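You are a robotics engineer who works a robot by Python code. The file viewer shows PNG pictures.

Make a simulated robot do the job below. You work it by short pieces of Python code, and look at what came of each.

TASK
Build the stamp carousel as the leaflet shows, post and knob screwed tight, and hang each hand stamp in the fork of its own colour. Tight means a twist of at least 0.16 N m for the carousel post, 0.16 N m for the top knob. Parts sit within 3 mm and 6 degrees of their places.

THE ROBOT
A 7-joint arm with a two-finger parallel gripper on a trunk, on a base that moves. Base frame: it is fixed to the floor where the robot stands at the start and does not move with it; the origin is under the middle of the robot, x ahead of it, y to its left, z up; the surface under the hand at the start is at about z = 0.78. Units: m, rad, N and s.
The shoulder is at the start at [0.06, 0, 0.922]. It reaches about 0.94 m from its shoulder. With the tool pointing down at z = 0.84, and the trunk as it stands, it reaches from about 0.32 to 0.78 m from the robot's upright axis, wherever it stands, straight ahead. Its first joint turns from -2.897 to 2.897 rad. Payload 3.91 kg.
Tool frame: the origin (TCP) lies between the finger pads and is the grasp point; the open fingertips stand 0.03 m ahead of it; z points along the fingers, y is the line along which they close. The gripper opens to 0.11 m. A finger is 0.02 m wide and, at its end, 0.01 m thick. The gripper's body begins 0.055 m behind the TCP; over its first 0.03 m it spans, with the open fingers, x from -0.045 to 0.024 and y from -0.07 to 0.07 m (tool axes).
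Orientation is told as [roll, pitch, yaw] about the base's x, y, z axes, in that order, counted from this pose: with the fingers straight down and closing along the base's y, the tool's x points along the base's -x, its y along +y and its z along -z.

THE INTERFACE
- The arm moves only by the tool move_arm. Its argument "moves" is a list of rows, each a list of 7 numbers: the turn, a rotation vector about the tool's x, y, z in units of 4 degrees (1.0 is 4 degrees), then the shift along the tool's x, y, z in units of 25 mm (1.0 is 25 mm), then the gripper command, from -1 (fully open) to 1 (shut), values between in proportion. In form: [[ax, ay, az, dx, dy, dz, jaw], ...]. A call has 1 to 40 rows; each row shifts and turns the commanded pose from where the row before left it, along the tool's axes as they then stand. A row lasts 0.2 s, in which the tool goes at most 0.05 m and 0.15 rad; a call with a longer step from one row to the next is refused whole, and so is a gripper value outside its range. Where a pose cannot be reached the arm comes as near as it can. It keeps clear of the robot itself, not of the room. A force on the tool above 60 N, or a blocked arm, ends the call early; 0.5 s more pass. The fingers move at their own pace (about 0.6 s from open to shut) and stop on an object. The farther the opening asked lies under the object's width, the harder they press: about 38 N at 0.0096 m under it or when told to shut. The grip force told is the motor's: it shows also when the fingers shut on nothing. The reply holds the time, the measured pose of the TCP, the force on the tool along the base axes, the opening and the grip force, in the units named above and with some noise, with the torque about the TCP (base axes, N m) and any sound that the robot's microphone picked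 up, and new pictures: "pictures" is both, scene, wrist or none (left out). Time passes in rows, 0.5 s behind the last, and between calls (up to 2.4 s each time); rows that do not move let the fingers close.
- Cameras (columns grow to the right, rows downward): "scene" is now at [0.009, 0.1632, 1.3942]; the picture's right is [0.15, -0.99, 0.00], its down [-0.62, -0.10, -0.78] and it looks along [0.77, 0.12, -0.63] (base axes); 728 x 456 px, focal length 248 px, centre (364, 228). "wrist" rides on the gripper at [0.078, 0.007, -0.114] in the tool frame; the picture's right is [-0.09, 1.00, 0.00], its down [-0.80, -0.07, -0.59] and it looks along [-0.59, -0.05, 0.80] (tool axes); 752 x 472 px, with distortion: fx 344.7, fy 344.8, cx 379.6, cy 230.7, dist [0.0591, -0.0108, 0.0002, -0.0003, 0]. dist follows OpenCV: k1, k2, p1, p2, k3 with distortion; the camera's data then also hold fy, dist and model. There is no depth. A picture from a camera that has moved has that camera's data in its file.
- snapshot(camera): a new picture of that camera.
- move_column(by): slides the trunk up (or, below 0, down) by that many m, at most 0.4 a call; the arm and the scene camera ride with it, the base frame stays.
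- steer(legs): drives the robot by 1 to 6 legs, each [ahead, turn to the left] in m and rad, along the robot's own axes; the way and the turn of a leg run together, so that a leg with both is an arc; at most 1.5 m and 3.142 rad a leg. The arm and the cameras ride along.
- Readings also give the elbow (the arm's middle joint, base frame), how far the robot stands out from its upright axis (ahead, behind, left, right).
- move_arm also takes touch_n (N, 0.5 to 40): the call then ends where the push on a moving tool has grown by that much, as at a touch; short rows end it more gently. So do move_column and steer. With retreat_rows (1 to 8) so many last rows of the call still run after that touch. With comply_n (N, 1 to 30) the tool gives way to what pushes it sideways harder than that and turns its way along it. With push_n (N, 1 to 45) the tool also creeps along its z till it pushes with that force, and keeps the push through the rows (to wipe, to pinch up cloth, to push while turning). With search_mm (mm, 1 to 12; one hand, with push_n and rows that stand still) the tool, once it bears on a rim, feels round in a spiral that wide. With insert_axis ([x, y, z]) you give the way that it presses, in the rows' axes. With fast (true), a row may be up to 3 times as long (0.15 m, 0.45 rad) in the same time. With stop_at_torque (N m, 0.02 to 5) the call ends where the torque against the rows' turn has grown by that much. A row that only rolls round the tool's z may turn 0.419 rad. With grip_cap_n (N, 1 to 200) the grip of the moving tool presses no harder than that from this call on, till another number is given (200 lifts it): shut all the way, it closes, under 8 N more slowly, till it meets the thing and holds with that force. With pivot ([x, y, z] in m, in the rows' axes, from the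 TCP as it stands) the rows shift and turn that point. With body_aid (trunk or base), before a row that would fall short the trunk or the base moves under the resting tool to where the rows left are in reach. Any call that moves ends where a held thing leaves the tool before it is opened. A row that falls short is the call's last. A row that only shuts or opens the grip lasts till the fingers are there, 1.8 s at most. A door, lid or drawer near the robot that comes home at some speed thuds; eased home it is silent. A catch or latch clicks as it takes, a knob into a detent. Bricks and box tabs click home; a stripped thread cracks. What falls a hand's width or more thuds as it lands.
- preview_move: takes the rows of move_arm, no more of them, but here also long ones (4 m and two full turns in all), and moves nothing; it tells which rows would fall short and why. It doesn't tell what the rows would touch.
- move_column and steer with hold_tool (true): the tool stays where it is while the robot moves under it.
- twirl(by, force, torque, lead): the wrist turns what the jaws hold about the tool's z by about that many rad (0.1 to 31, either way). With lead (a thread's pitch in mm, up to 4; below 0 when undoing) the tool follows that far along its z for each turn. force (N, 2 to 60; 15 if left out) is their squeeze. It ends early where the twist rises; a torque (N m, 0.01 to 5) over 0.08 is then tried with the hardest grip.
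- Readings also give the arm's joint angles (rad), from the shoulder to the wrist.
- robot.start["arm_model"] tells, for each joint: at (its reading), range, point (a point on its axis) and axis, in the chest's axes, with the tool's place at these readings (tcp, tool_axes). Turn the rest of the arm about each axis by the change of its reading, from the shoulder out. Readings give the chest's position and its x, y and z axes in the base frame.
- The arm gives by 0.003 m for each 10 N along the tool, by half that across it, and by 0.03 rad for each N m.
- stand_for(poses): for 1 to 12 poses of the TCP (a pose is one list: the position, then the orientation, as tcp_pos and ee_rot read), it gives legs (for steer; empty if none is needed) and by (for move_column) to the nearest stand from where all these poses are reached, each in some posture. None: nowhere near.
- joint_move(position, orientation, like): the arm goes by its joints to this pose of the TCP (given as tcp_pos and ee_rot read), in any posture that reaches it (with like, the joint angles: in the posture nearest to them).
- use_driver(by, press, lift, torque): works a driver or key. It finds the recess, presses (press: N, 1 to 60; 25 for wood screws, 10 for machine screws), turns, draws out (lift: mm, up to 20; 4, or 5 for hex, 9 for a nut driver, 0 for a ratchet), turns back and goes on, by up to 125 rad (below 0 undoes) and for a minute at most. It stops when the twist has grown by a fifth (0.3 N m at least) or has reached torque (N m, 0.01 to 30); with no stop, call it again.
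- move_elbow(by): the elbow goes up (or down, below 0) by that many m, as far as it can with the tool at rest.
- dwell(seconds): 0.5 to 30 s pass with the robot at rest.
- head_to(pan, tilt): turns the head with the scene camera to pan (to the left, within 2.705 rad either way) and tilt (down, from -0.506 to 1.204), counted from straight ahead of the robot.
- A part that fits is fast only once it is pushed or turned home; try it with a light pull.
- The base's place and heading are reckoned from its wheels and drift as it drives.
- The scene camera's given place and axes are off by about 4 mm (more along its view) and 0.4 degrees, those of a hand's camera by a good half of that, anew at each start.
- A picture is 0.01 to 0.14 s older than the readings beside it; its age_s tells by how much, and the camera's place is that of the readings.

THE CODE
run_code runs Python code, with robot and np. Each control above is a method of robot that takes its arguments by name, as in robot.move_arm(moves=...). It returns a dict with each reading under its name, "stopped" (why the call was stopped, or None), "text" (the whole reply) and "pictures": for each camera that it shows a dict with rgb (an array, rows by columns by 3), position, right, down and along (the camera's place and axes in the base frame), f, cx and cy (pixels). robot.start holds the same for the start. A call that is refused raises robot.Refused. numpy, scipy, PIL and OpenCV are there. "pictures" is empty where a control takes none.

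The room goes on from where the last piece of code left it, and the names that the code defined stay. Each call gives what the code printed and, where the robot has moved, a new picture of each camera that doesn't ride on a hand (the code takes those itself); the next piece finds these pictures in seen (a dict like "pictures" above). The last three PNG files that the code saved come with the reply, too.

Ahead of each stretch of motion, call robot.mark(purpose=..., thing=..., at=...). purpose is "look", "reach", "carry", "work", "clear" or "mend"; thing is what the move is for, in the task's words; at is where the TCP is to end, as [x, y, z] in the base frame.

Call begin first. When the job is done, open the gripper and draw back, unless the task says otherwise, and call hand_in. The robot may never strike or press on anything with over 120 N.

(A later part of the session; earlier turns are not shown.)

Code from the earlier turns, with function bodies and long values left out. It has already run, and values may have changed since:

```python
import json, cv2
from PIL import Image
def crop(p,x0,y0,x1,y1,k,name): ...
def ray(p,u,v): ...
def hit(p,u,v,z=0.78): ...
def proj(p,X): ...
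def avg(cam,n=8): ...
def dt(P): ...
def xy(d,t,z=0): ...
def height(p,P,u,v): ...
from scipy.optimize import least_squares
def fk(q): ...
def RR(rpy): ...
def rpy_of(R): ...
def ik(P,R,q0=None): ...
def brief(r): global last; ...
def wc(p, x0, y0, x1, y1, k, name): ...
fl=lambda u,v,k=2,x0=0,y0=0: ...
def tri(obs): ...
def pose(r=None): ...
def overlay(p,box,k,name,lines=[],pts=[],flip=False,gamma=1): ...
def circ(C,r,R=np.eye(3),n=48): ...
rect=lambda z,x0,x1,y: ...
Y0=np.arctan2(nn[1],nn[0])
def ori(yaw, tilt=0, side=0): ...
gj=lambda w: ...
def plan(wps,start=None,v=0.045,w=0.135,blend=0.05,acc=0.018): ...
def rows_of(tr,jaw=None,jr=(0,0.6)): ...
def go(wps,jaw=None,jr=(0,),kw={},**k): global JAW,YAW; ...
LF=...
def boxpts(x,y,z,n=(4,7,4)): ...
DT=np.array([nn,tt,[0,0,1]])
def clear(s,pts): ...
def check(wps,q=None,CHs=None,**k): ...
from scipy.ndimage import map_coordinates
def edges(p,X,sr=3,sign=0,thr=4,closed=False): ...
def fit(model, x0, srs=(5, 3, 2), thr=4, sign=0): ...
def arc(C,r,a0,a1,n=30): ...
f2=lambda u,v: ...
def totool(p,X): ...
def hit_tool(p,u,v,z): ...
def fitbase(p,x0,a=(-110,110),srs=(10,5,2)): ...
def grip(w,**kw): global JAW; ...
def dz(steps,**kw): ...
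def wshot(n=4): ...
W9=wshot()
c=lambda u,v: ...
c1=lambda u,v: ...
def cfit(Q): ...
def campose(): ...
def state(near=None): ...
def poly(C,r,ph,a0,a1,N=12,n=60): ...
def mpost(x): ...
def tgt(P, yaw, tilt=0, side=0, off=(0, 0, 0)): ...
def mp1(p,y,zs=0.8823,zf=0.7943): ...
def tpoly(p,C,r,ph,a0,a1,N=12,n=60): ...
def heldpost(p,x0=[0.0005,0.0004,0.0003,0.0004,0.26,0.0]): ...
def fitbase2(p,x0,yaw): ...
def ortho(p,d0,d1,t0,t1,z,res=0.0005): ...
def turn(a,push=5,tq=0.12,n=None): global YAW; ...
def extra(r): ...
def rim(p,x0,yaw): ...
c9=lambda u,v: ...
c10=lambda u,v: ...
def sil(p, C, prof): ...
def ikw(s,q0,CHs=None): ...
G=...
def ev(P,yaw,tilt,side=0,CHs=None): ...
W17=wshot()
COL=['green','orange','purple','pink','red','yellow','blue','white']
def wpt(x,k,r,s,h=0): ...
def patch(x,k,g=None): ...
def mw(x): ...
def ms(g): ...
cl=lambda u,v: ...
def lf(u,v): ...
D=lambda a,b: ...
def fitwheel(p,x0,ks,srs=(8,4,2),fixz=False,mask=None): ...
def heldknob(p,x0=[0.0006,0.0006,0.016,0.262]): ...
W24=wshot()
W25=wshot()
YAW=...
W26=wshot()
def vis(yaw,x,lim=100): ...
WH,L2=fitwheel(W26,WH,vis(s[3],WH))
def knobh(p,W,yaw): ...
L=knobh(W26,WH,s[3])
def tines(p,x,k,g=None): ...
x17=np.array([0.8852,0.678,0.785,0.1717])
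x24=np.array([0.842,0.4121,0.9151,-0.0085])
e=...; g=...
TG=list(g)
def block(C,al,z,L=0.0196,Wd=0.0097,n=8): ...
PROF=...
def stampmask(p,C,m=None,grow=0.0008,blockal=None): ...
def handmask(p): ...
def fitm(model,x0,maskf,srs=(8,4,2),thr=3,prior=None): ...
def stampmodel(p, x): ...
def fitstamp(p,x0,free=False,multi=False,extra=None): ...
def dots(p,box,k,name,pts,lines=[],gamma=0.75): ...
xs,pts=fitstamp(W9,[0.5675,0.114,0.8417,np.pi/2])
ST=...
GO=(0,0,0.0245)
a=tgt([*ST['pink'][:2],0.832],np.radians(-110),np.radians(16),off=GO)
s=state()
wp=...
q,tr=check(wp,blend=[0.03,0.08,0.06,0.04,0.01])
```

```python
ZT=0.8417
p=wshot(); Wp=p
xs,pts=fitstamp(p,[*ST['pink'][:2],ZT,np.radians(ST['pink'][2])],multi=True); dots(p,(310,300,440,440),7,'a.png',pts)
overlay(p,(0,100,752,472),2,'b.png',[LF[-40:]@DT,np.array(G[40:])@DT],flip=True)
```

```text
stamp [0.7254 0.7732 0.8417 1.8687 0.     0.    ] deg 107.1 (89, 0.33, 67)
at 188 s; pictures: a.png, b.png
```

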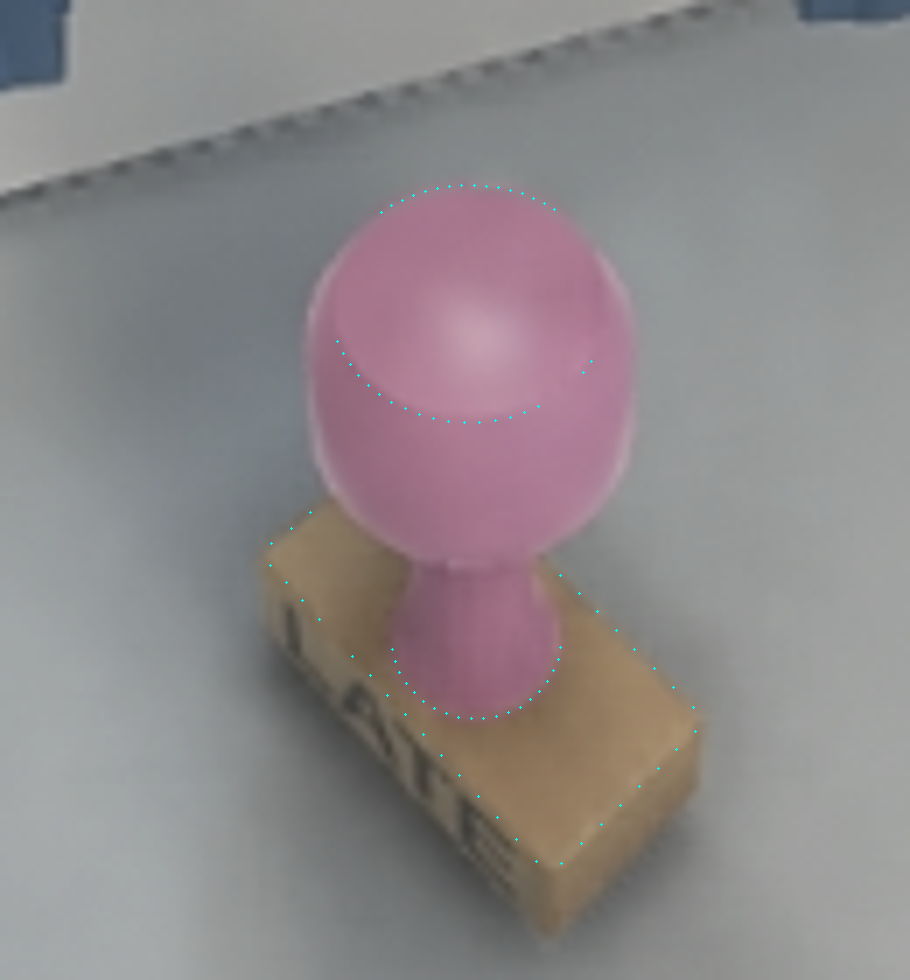

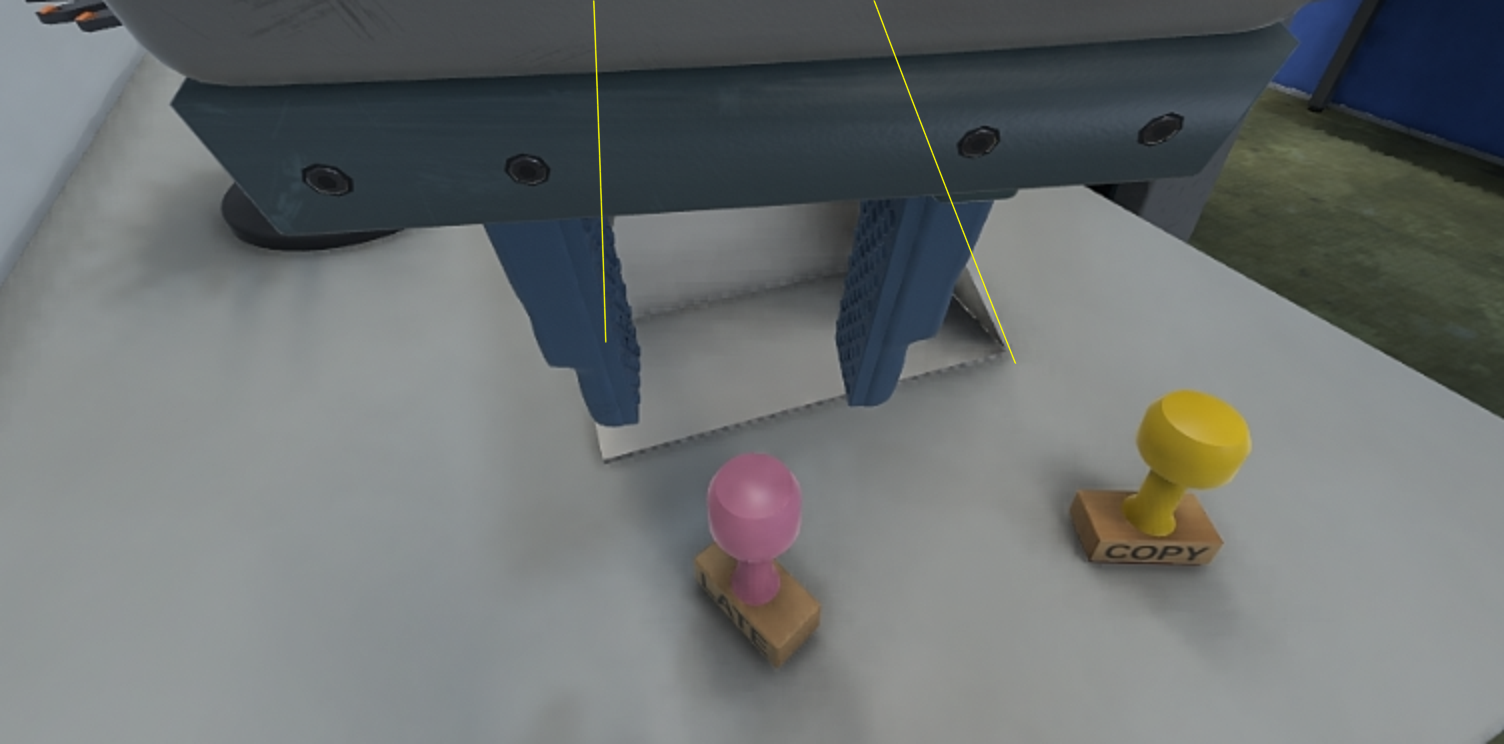

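```python
xy_,pts=fitstamp(Wp,[*dt(hit(Wp,*fl(1195,420,2,0,100),ZT))[:2],ZT,np.radians(-32)],multi=True); ST['yellow']=[xy_[0],xy_[1],np.degrees(xy_[3])]
def forkpt(W,k,r,z): a=W[3]+k*np.pi/4; return np.array([W[0]+r*np.cos(a),W[1]+r*np.sin(a),z])
a=tgt([xs[0],xs[1],0.832],np.radians(-108),np.radians(16),off=GO)
psi=a[3]+((WH[3]+3*np.pi/4+np.pi/2)-xs[3])-np.pi; print(np.degrees(psi))
b=tgt(forkpt(WH,3,0.108,0.936),psi,a[4],off=GO)
wp=[a+[0.003,0.003,0.08,0,0,0],(0.84,0.74,1.0,-2.3,a[4]),(0.825,0.56,0.975,-2.9,a[4]),b]
q,tr=check([a]+wp,blend=[0.001,0.04,0.06,0.05]); q,tr2=check(wp,start=a,blend=[0.04,0.06,0.05])
print(robot.preview_move(moves=rows_of(tr))['text'])
r=go([a+[0,0,0.03,0,0,0],a],acc=0.007,blend=0.015)
p=wshot(); xs,pts=fitstamp(p,xs); print('equator in tool',totool(p,xy(xs[0],xs[1],0.832))); dots(p,(300,225,450,400),6,'a.png',pts)
```

```text
stamp [ 0.594   0.8081  0.8417 -0.4433  0.      0.    ] deg -25.4 (100, 0.26, 85)
-172.71004583961562
n 15 min hand-leaflet, arm-leaflet, wall, -ikerr [ 0.0475  0.0635  0.0323 -0.    ] at [15  4 11  0] q end [-0.71  0.91 -0.85  1.66  0.65  1.21  2.67] q7 2.27 2.71
n 14 min hand-leaflet, arm-leaflet, wall, -ikerr [ 0.0475  0.0629  0.0326 -0.    ] at [14  3  9  3] q end [-0.71  0.91 -0.85  1.66  0.65  1.21  2.67] q7 2.27 2.71
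every row is in reach
t 189.6 tcp [0.9019 0.5692 0.855 ] rot [ 0.004 -0.28  -2.148] F [0.3, 0.2, 0.6] T [-0.02, 0.02, -0.03] w 0.0476 ff 0.0 stop None
   q [-0.967, 1.098, -0.396, 1.306, 0.251, 1.038, 2.482] base [0.325, 0.3327, -0.241] chest [0.3261, 0.3342, 1.1221]
   rows 6 state [ 0.724   0.7777  0.856  -1.8893  0.2809  0.0007] err [-0.0029 -0.0016  0.0003 -0.0043  0.0016  0.0007]
    ["joints allow a turn about the tool's z of: [0.873, -6.283]"]
stamp [0.723  0.7712 0.8417 1.8678 0.     0.    ] deg 107.0 (86, 0.43, 53)
equator in tool [0.0004 0.001  0.0248]
at 190 s; pictures: scene, a.png
```

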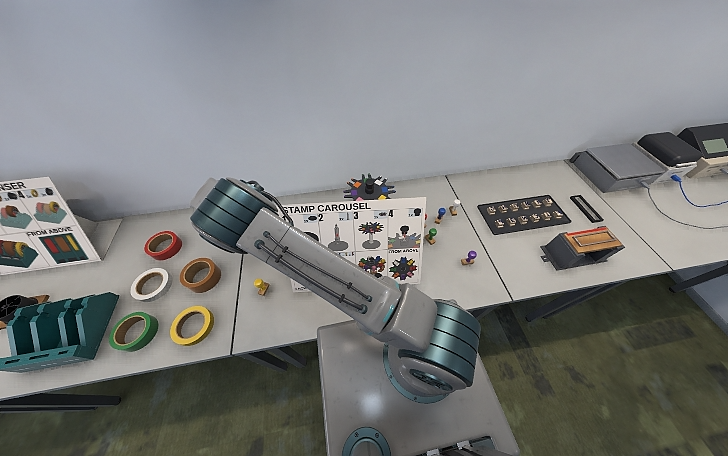

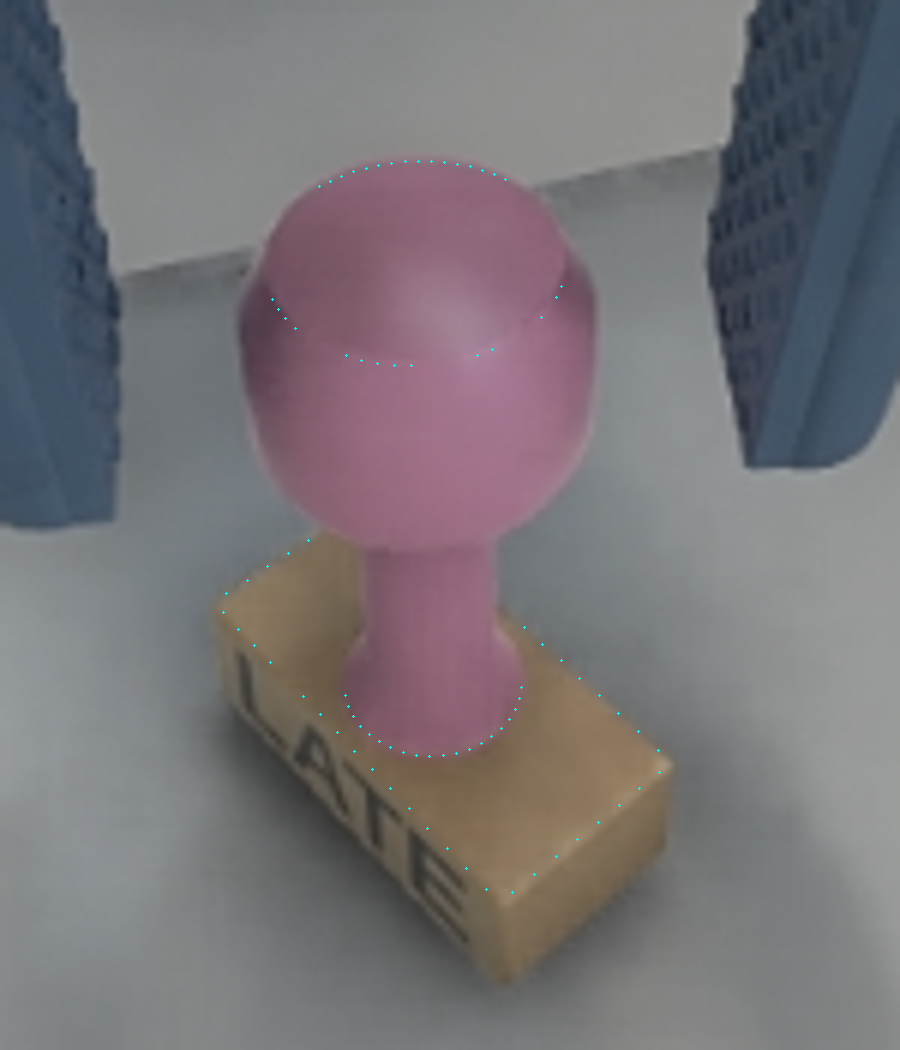

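```python
Wq=p
rgb=p['rgb'].astype(float); mk=(rgb[...,0]-rgb[...,1])
for h in np.arange(-0.002,0.05,0.002):
    best=0
    for rr in np.arange(0.003,0.016,0.0001):
        q=proj(p,arc([xs[0],xs[1],ZT-h],rr,0,360,72)); v=map_coordinates(mk,[q[:,1],q[:,0]],order=1)
        if v.min()>24: best=rr
    print(round(h*1000),round(best*1000,1),end=' | ')
print()
r=grip(0,grip_cap_n=20)
p=wshot(); x2,pts=fitstamp(p,xs,free=True); print('equator in tool',totool(p,xy(x2[0],x2[1],0.832))); dots(p,(300,225,450,400),6,'a.png',pts)
x3,_=fitstamp(Wq,xs,free=True)
```

```text
-2 8.7 | 0 10.7 | 2 10.6 | 4 10.4 | 6 10.5 | 8 10.9 | 10 11.3 | 12 12.0 | 14 12.2 | 16 12.2 | 18 11.9 | 20 10.7 | 22 9.4 | 24 8.2 | 26 7.1 | 28 6.2 | 30 5.6 | 32 5.3 | 34 5.2 | 36 5.3 | 38 5.4 | 40 5.4 | 42 5.5 | 44 5.7 | 46 6.1 | 48 6.8 | 
t 191.2 tcp [0.902  0.5691 0.8554] rot [ 0.001 -0.273 -2.145] F [-0.4, -0.4, 0.0] T [-0.01, 0.02, 0.01] w 0.0258 ff 18.8 stop None
   q [-0.965, 1.096, -0.396, 1.309, 0.253, 1.035, 2.48] base [0.325, 0.3327, -0.241] chest [0.3259, 0.3341, 1.1221]
stamp [0.7236 0.773  0.8417 1.8697 0.0004 0.0007] deg 107.1 (89, 0.25, 72)
equator in tool [0.0002 0.0005 0.0247]
stamp [0.7229 0.7707 0.8417 1.8676 0.0001 0.0007] deg 107.0 (85, 0.23, 67)
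at 191 s; pictures: scene, a.png
```

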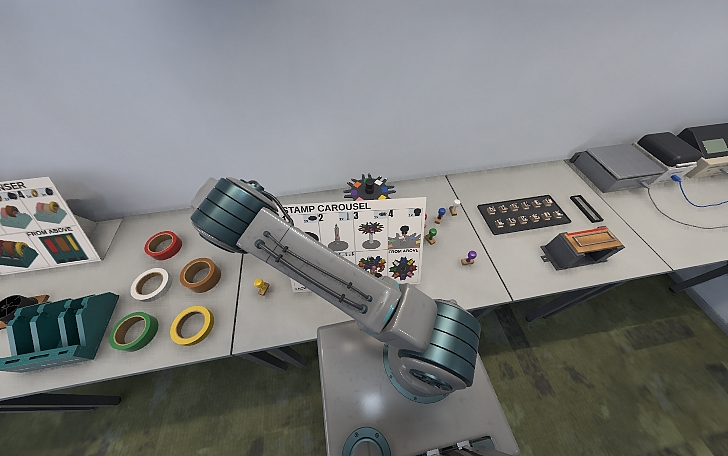

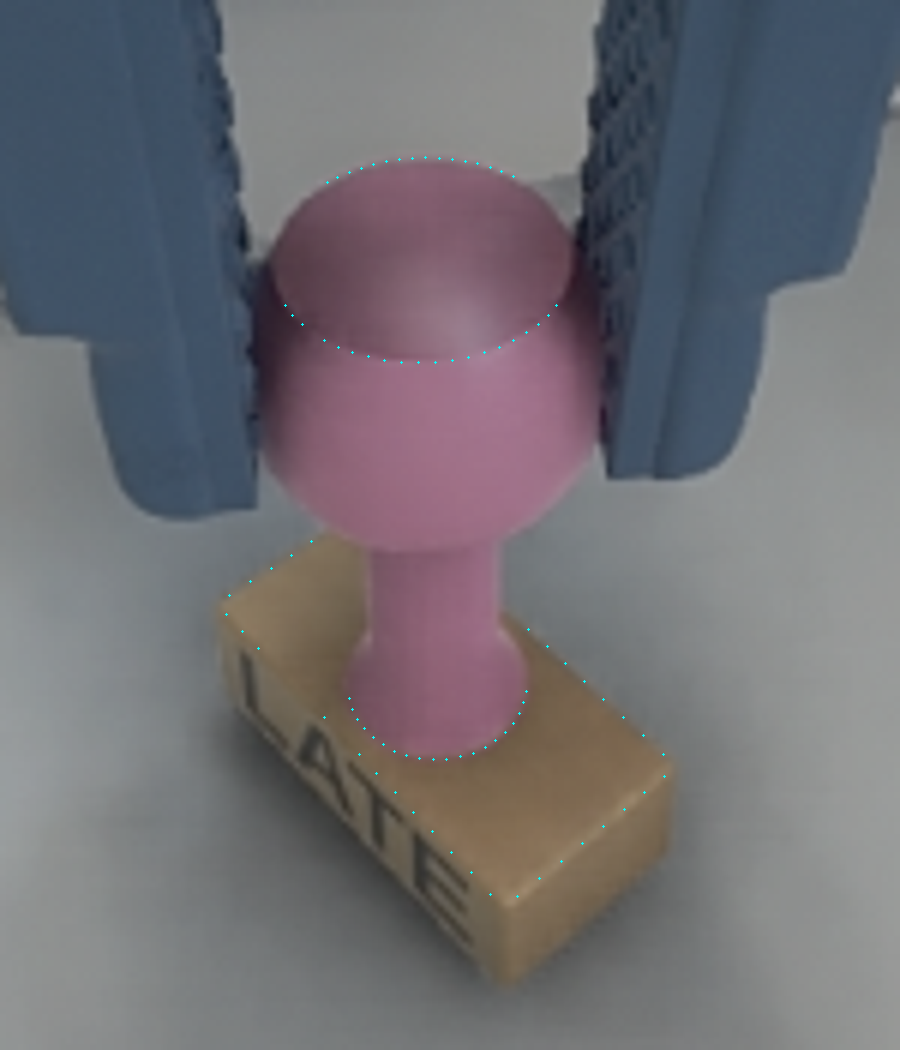

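```python
def yawof(p,near):
    ya=rpy_of(p['R'])[2]-Y0; return ya+2*np.pi*np.round((near-ya)/2/np.pi)
HT=totool(p,xy(x2[0],x2[1],x2[2])); HA=x2[3]-yawof(p,YAW); TILT=np.radians(16); print(HT,np.degrees(HA))
def hangpose(W,k,r,lift,near,dxy=(0,0)):
    psi=W[3]+k*np.pi/4+np.pi/2-HA; psi+=np.pi*np.round((near-psi)/np.pi)
    P=forkpt(W,k,r,W[2]+0.018+lift)-[dxy[0],dxy[1],0]
    return np.r_[P-DT@ori(psi,TILT)@HT,psi,TILT,0]
b=hangpose(WH,3,0.106,0.010,-3.0); print(b)
s=state()
wp=[s+[0.003,0.003,0.08,0,0,0],(0.83,0.74,0.99,-2.3,TILT),(0.80,0.56,0.965,-2.9,TILT),b]
q,tr=check(wp,blend=[0.04,0.06,0.05],acc=0.011); print(np.linalg.norm(tr[:,:2]-WH[:2],axis=1),tr[:,2])
robot.mark(purpose='carry',thing='pink hand stamp',at=list(xy(*hangpose(WH,3,0.072,0.001,-3.0)[:3])))
r=go(wp,blend=[0.04,0.06,0.05],acc=0.011)
```

```text
[-0.0024  0.0005  0.0154] 215.24421943754305
[ 0.7773  0.49    0.9569 -3.0175  0.2793  0.    ]
n 15 min hand-leaflet, arm-leaflet, wall, -ikerr [ 0.0447  0.0623  0.0513 -0.    ] at [ 9  4  9 15] q end [-0.71  0.92 -0.85  1.65  0.66  1.21  2.67] q7 2.27 2.69
[0.387  0.3872 0.3877 0.3876 0.377  0.3573 0.337  0.3112 0.2783 0.2405
 0.2032 0.1649 0.1342 0.1154 0.1057 0.1027] [0.8559 0.8632 0.881  0.9092 0.9424 0.9621 0.9761 0.983  0.9827 0.9774
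 0.9721 0.9665 0.9621 0.9592 0.9574 0.9569]
t 194.6 tcp [0.8789 0.2765 0.9573] rot [ 0.005 -0.276  3.012] F [-0.4, 0.7, -0.5] T [-0.02, 0.01, 0.02] w 0.0258 ff 18.5 stop None
   q [-0.583, 0.831, -0.635, 1.641, 0.483, 1.131, 2.8] base [0.325, 0.3327, -0.241] chest [0.3261, 0.334, 1.1221]
   rows 15 state [ 0.7793  0.4912  0.957  -3.0119  0.277   0.0042] err [ 0.002   0.0011  0.0002  0.0055 -0.0023  0.0042]
    ["joints allow a turn about the tool's z of: [0.698, -6.283]"]
at 195 s; pictures: scene
```

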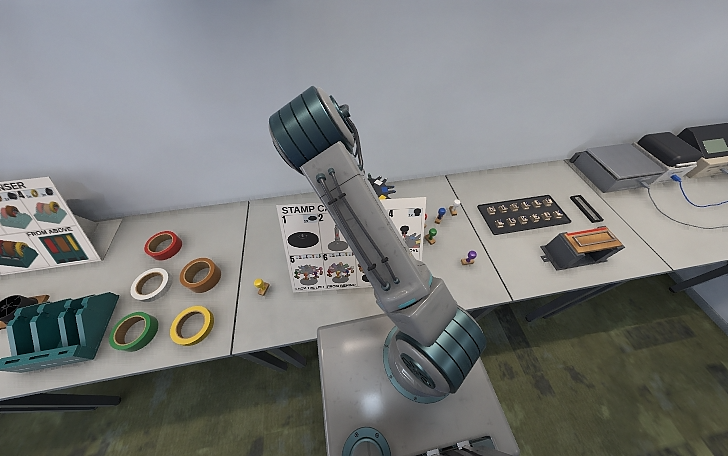

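```python
HUNG=[]
def look(k,box=(220,195,530,472),sc=4,held=True,name='a.png',srs=(10,6,3,2)):
    global WH,HT,HA,DXY
    p=wshot(); hm=handmask(p); om=np.zeros_like(hm)
    for j in HUNG: stampmask(p,forkpt(WH,j,0.072,WH[2]+0.018),om,0.002,WH[3]+j*np.pi/4+np.pi/2)
    pts=np.zeros((0,3))
    if held:
        c=dt(p['T']+p['R']@HT); ya=yawof(p,YAW)
        wm=np.zeros_like(hm)
        for sg in (1,-1):
            X=np.concatenate([wpt(WH,k,[0.06,0.094,0.094,0.06],sg*np.array([0.005,0.005,0.017,0.021]),h) for h in (0.002,-0.006)]); cv2.fillConvexPoly(wm,cv2.convexHull(proj(p,X).round().astype(np.int32)),1)
        xs,pts=fitstamp(p,[*c,ya+HA],free=True,extra=wm)
        stampmask(p,xs,hm,0.001)
    def m(x): return [(p,X,0) for j in range(8) for X in patch(x,j)+tines(p,x,j)+[wpt(x,j,0.0644,np.linspace(-0.011,0.011,8))] if ((wpt(WH,j,0.07,0)[0]-p['position'])@p['along'])>0.06]
    W,e,pw=fitm(m,WH,lambda x:[hm|om],srs=srs,prior=[0.003,0.003,0.003,0.05]); print('wheel',W,np.degrees(W[3]).round(2),e); WH=W
    dots(p,box,sc,name,np.r_[pts,pw])
    if held:
        HT=totool(p,xy(*xs[:3])); HA=xs[3]-ya; DXY=xs[4:6]*0.5; rel(xs,k,DXY)
    return p
def rel(xs,k,d=(0,0)):
    a=WH[3]+k*np.pi/4; e=xs[:2]+d-WH[:2]
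    print(COL[k],'radius %.4f side %.4f head over plate %.4f block angle err %.1f'%(e@[np.cos(a),np.sin(a)],e@[-np.sin(a),np.cos(a)],xs[2]-0.018-WH[2],(np.degrees(xs[3]-a))%180-90))
p=look(3)
```

```text
stamp [ 0.7728  0.4898  0.9429  0.749   0.0006 -0.0003] deg 42.9 (70, 0.19, 58)
wheel [ 0.8399  0.4122  0.9149 -0.0433] -2.48 (196, 0.21, 179)
pink radius 0.1022 side -0.0032 head over plate 0.0100 block angle err 0.4
at 195 s; pictures: a.png
```

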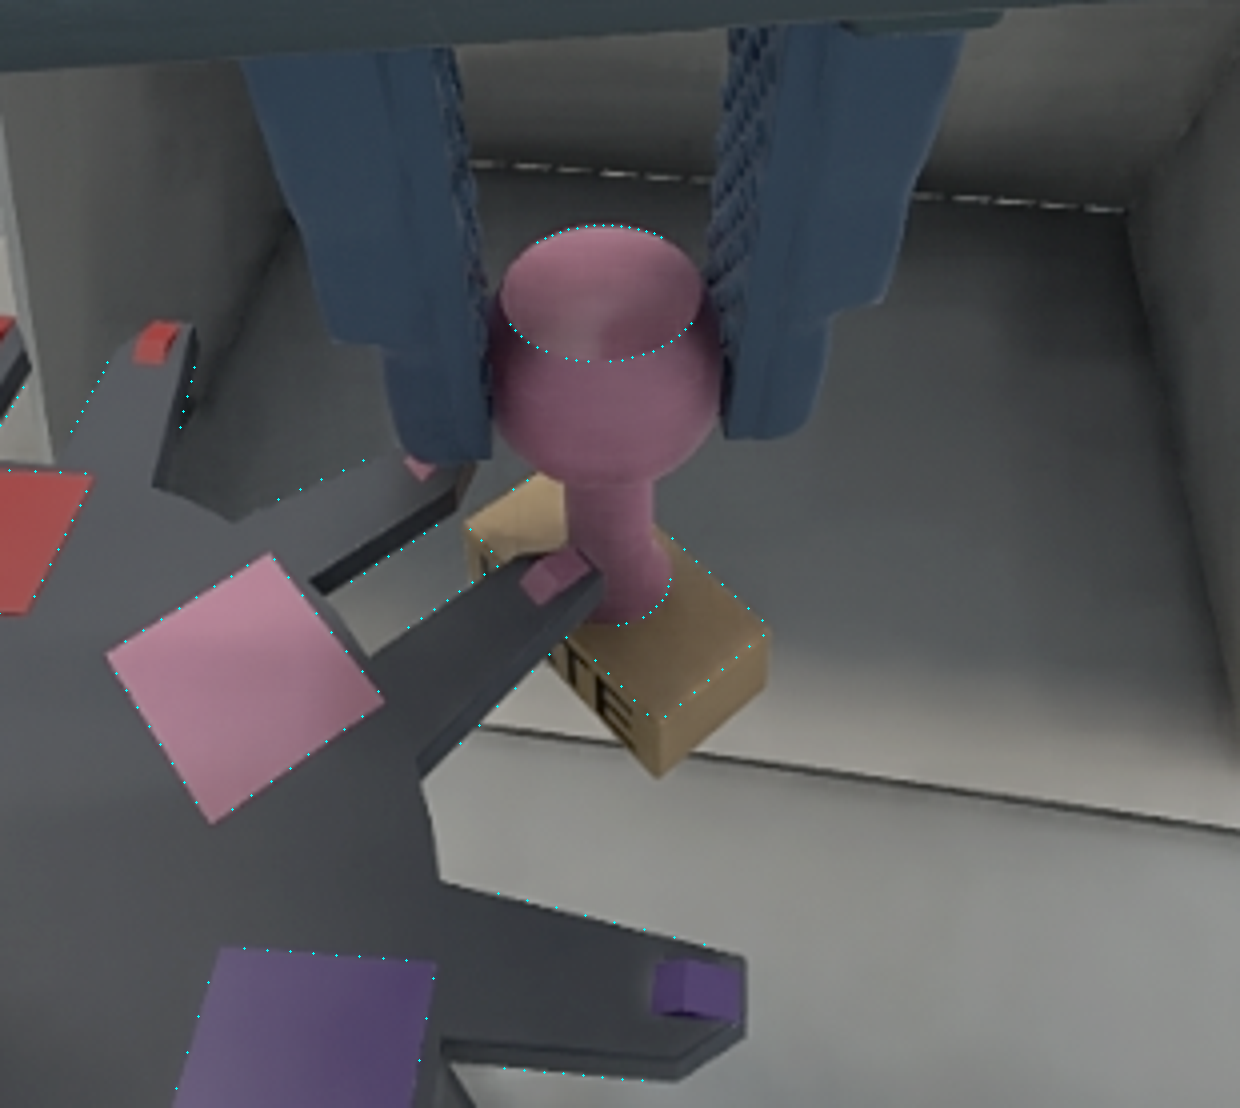

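```python
def slide(k,pts,**kw):
    s=state(); c=s[:3]+DT@ori(*s[3:])@HT+np.r_[DXY,0]
    wp=[np.r_[s[:3]+forkpt(WH,k,r,WH[2]+0.018+l)-c,s[3:]] for r,l in pts]
    o=dict(v=0.006,acc=0.003,blend=0.004); o.update(kw)
    return go(wp,**o)
r=slide(3,[(0.097,0.009),(0.082,0.008),(0.0728,0.0045)])
p=look(3)
```

```text
t 196.3 tcp [0.8881 0.2485 0.9516] rot [ 0.004 -0.276  3.012] F [-0.4, 0.8, -0.7] T [0.0, -0.03, -0.02] w 0.0258 ff 18.0 stop None
   q [-0.524, 0.867, -0.634, 1.592, 0.482, 1.143, 2.761] base [0.325, 0.3327, -0.241] chest [0.326, 0.3339, 1.1221]
   rows 7 state [ 0.7938  0.4656  0.9515 -3.0109  0.2787  0.003 ] err [-0.003  -0.0017 -0.      0.001   0.0017 -0.0013]
    ["joints allow a turn about the tool's z of: [0.698, -6.283]"]
stamp [ 0.7874  0.4643  0.9374  0.689  -0.0005 -0.0001] deg 39.5 (32, 0.18, 28)
wheel [ 0.8392  0.4109  0.9147 -0.043 ] -2.46 (192, 0.18, 175)
pink radius 0.0745 side 0.0023 head over plate 0.0047 block angle err -3.1
at 196 s; pictures: scene, a.png
```

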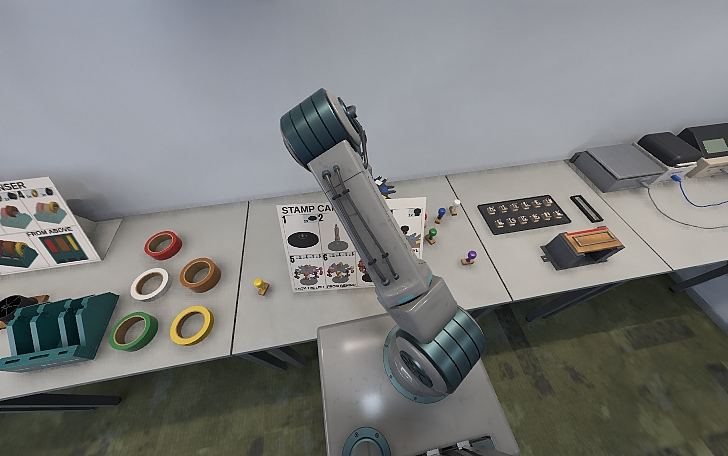

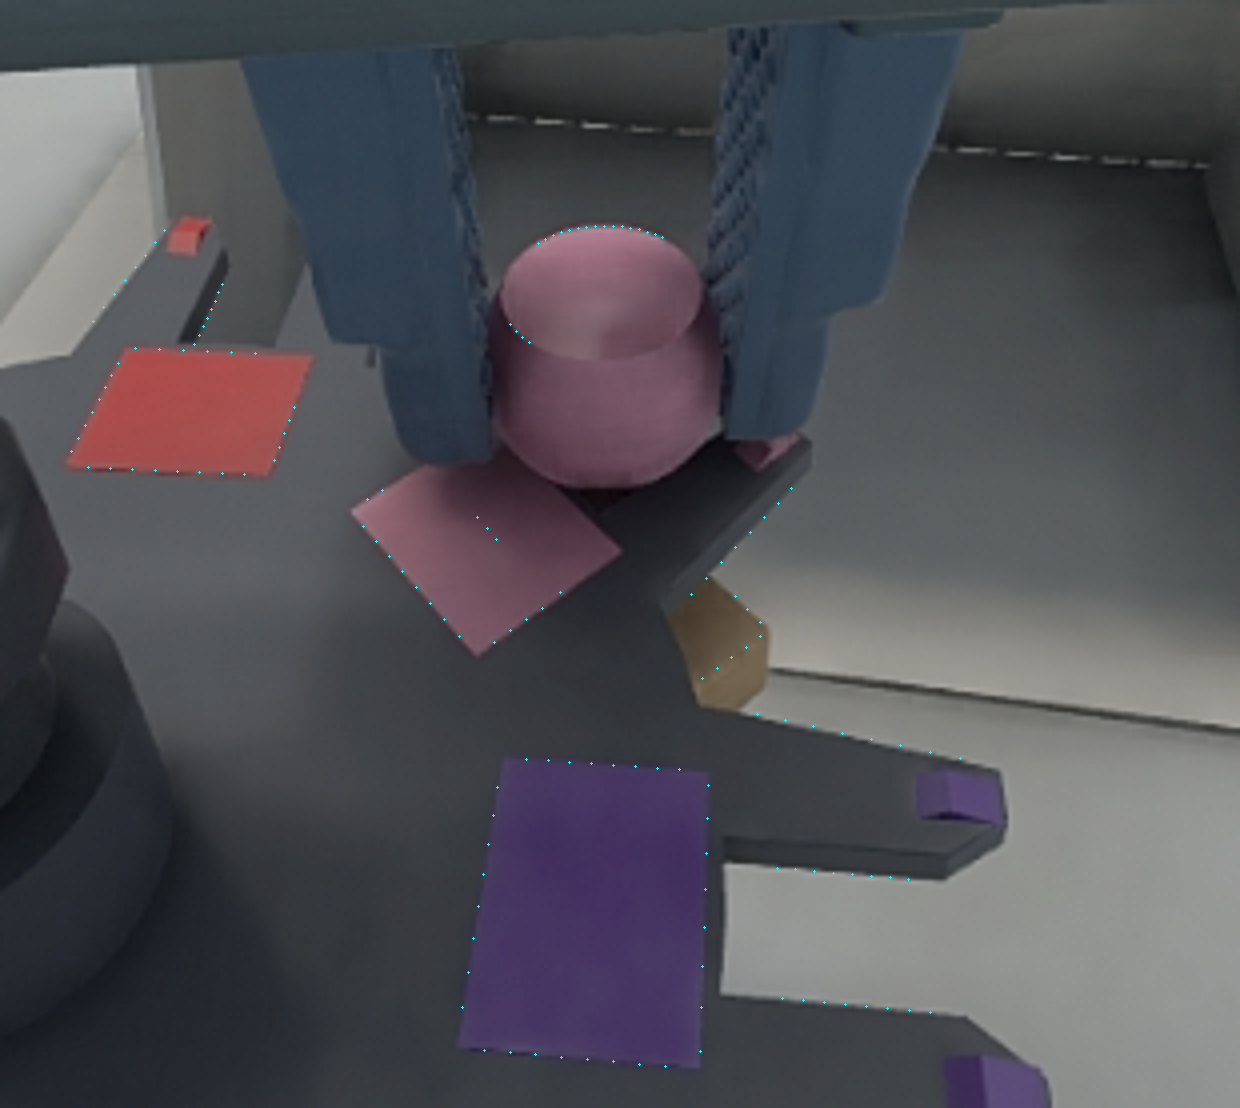

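```python
DXY=np.array([0.0008,0.0001]); HA=0.749+3.0119
r=slide(3,[(0.0718,0.0003)],acc=0.002)
def look2(k,**kw):
    p=look(k,held=False,**kw); rel(np.r_[dt(p['T']+p['R']@HT),yawof(p,YAW)+HA],k,DXY); return p
p=look2(3)
```

```text
t 197.1 tcp [0.8903 0.2472 0.9472] rot [ 0.004 -0.278  3.012] F [0.5, 1.9, 0.1] T [0.02, -0.03, 0.0] w 0.0258 ff 18.8 stop None
   q [-0.517, 0.878, -0.63, 1.585, 0.487, 1.141, 2.758] base [0.325, 0.3327, -0.241] chest [0.326, 0.334, 1.1221]
   rows 3 state [ 0.7964  0.4652  0.9477 -3.0114  0.2781  0.0028] err [ 0.0002  0.0003  0.0005 -0.0005 -0.0005 -0.0002]
    ["joints allow a turn about the tool's z of: [0.698, -6.283]"]
wheel [ 0.8403  0.4105  0.915  -0.0465] -2.66 (194, 0.21, 167)
pink radius 0.0729 side 0.0004 head over plate 0.0005 block angle err 0.6
at 197 s; pictures: scene, a.png
```

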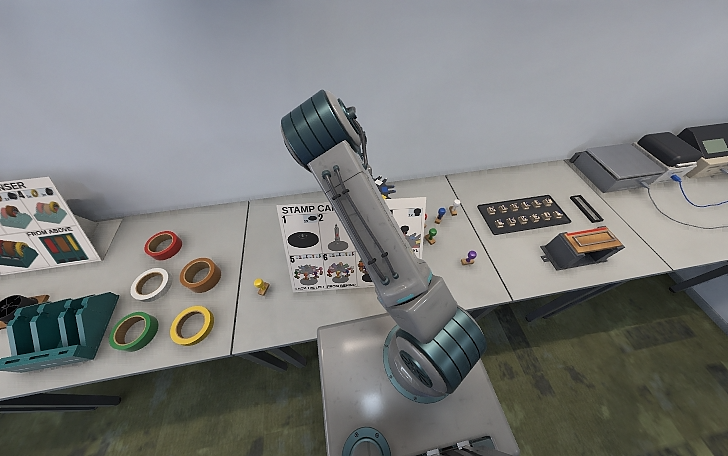

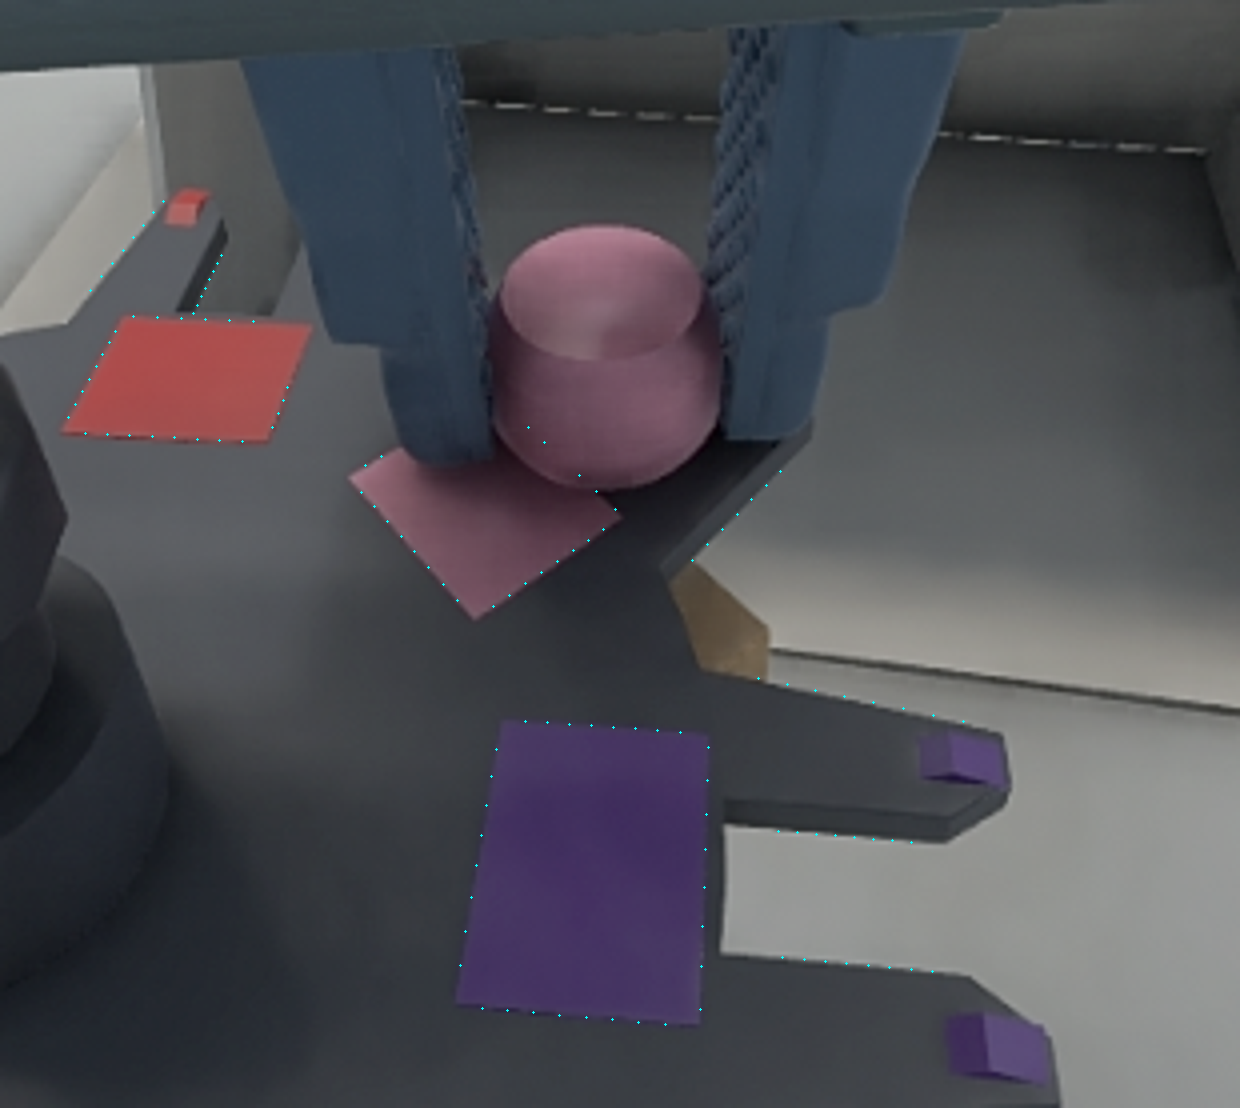

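```python
robot.mark(purpose='clear',thing='pink hand stamp',at=list(xy(*(state()[:3]+[0,0,0.06]))))
pb=p
r=grip(0.038)
def hungfit(p,k):
    c=forkpt(WH,k,0.072,WH[2]+0.018); cam=dt(p['position']); a0=np.degrees(np.arctan2(cam[1]-c[1],cam[0]-c[0]))
    m=lambda x:[(p,arc([*x,c[2]],0.0111,a0-70,a0+70,24)),(p,arc([*x,c[2]],0.0111,a0+130,a0+230,24))]
    x,e=fit(m,c[:2],srs=(6,4,2),thr=3); print(e,end=' '); rel(np.r_[x,c[2],WH[3]+k*np.pi/4+np.pi/2],k); return np.r_[x,c[2]]
p=look(3,held=False); hungfit(p,3)
Image.fromarray(np.hstack([overlay(q,(290,235,450,385),4.5,None,flip=True,gamma=0.7) for q in (pb,p)])).save('a.png')
```

```text
t 197.7 tcp [0.8905 0.2472 0.9472] rot [ 0.003 -0.276  3.007] F [-0.2, 1.0, 0.3] T [0.01, 0.02, 0.0] w 0.0374 ff 0.1 stop None
   q [-0.517, 0.878, -0.63, 1.583, 0.489, 1.141, 2.763] base [0.325, 0.3327, -0.241] chest [0.326, 0.334, 1.1221]
wheel [ 0.8405  0.4104  0.9156 -0.0487] -2.79 (180, 0.41, 119)
(45, 0.67) pink radius 0.0720 side -0.0013 head over plate 0.0000 block angle err 0.0
at 198 s; pictures: scene, a.png
```

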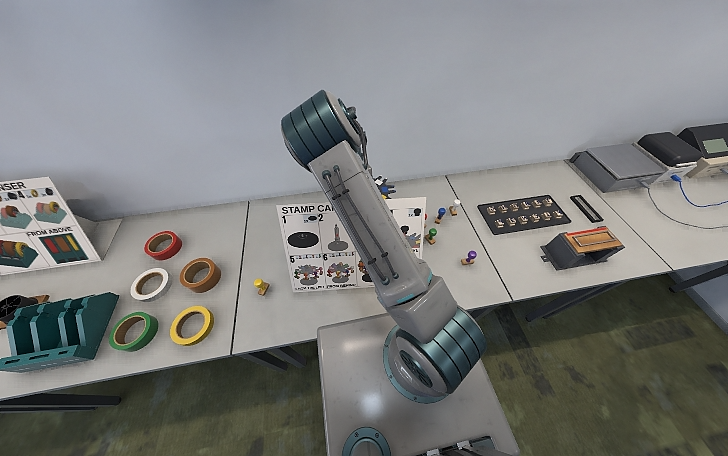

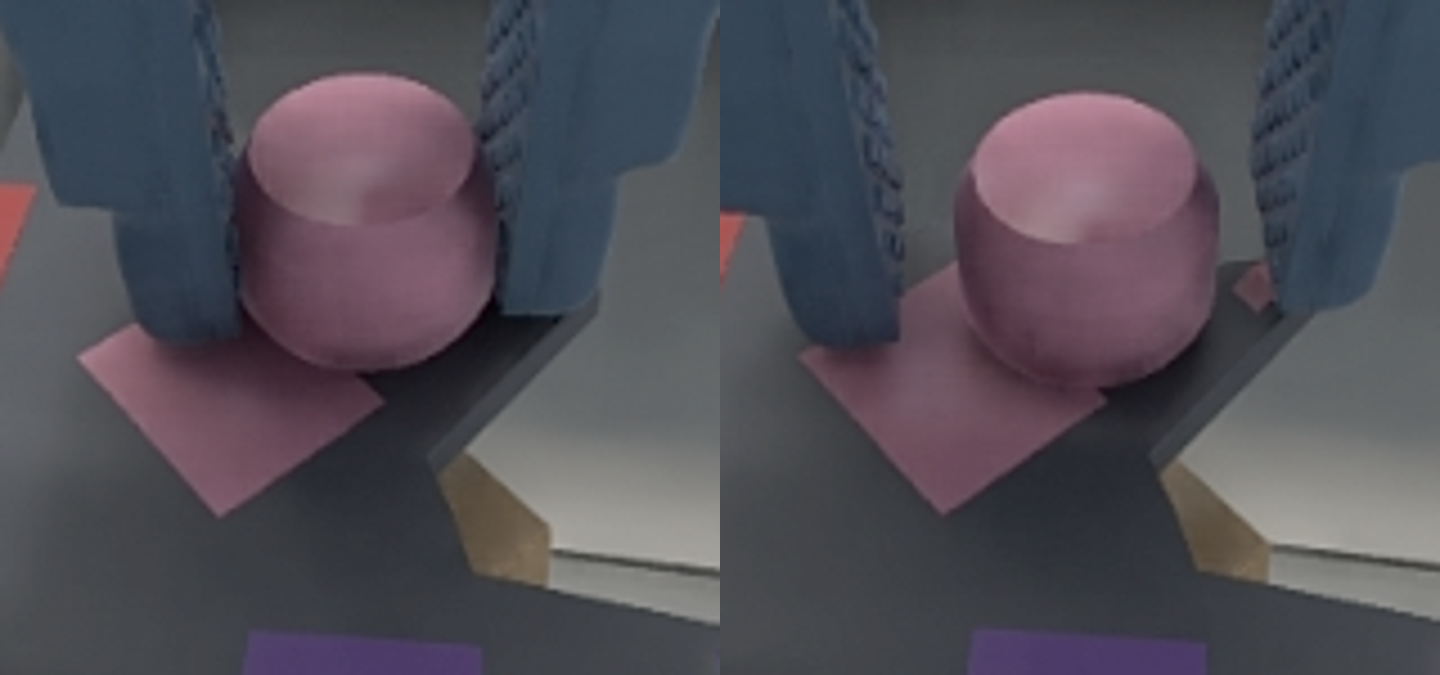

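```python
HUNG=[3]; HH=0.0163; GO=(0,0,0.0275); TILT=np.radians(15)
def pickpose(n,near,x=None):
    d,t,al=ST[n] if x is None else (x[0],x[1],np.degrees(x[3])); ya=al-90; ya+=180*np.round((near-ya)/180)
    return tgt([d,t,0.832],np.radians(ya),TILT,off=GO)
up=lambda s,h:np.array(s)+[0,0,h,0,0,0]
a=pickpose('purple',0); s=state()
wp=[s+[0.015,-0.005,0.085,0,0,0],(0.84,0.30,1.06,-2.2,TILT),(0.78,0.12,1.03,-1.2,TILT),(0.60,0.10,0.99,-0.3,TILT),up(a,0.06)]
bl=[0.04,0.08,0.08,0.05]
q,tr=check(wp,blend=bl,acc=0.013); print(tr[:5]); print(robot.preview_move(moves=rows_of(tr))['text'])
q,_=check([a],q=q,start=tr[-1])
```

```text
n 27 min hand-leaflet, arm-leaflet, wall, -ikerr [ 0.0597  0.0991  0.0404 -0.    ] at [18  0  5 27] q end [ 1.19  0.52  0.27  2.31  0.42  0.18 -1.33] q7 -1.33 2.67
[[ 0.7967  0.465   0.9476 -3.0178  0.2779  0.0024]
 [ 0.7982  0.4645  0.9565 -3.0178  0.2779  0.0024]
 [ 0.802   0.4632  0.9781 -3.0178  0.2779  0.0024]
 [ 0.8084  0.4585  1.0119 -3.0038  0.2776  0.0023]
 [ 0.8163  0.433   1.0362 -2.8797  0.2752  0.002 ]]
every row is in reach
n 4 min hand-leaflet, arm-leaflet, wall, -ikerr [ 0.1099  0.1531  0.4132 -0.    ] at [4 4 0 0] q end [ 1.23  0.7   0.32  2.29  0.53  0.02 -1.49] q7 -1.49 -1.33
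at 198 s; pictures: scene
```

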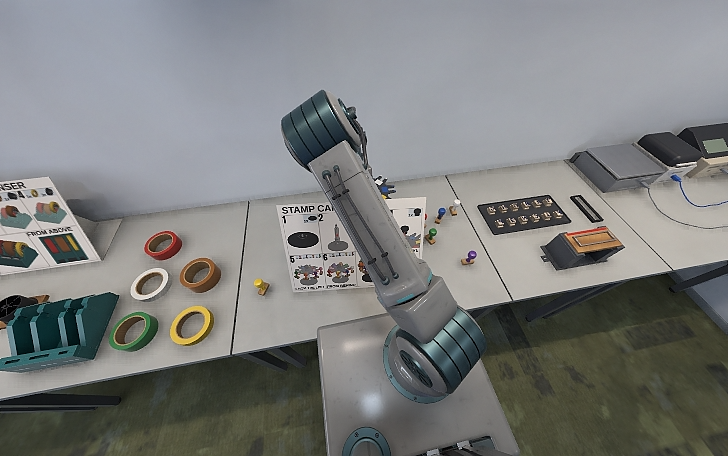

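```python
TILT=0.0
a=pickpose('purple',0); s=state()
wp=[s+[0.004,0,0.085,0,0,0],(0.84,0.30,1.06,-2.2,0.2),(0.78,0.12,1.03,-1.2,0.1),(0.585,0.105,0.99,-0.25,0),up(a,0.06)]
q,tr=check(wp,blend=bl,acc=0.013)
robot.mark(purpose='reach',thing='purple hand stamp',at=list(xy(*a[:3])))
r=go(wp,jaw=0.046,jr=(0.2,),blend=bl,acc=0.013)
```

```text
n 27 min hand-leaflet, arm-leaflet, wall, -ikerr [ 0.0674  0.0991  0.0496 -0.    ] at [ 2  0  6 27] q end [ 0.91  0.54  0.09  2.18 -0.11  0.42 -0.68] q7 -0.68 2.67
t 203.5 tcp [ 0.5803 -0.0343  0.9196] rot [ 0.004 -0.001 -0.282] F [0.4, 0.2, -0.1] T [0.0, 0.0, -0.01] w 0.0456 ff 0.0 stop None
   q [0.841, 0.541, 0.017, 2.183, -0.012, 0.419, -0.775] base [0.325, 0.3327, -0.241] chest [0.3258, 0.3338, 1.1221]
   rows 27 state [ 0.5688  0.1134  0.919  -0.0244  0.0034  0.0022] err [ 0.0007  0.0001 -0.0005  0.0002  0.0034  0.0022]
    ["joints allow a turn about the tool's z of: [4.887, -3.316]"]
at 204 s; pictures: scene
```

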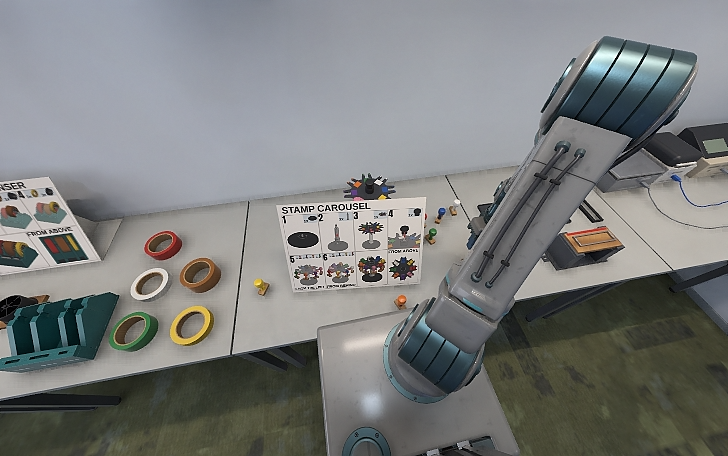

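```python
def find(n):
    p=wshot(); xs,pts=fitstamp(p,[*ST[n][:2],ZT,np.radians(ST[n][2])],multi=True); dots(p,(270,270,490,450),5,'a.png',pts); return xs
xs=find('purple')
```

```text
stamp [0.5676 0.1121 0.8417 1.5659 0.     0.    ] deg 89.7 (81, 0.21, 66)
at 204 s; pictures: a.png
```

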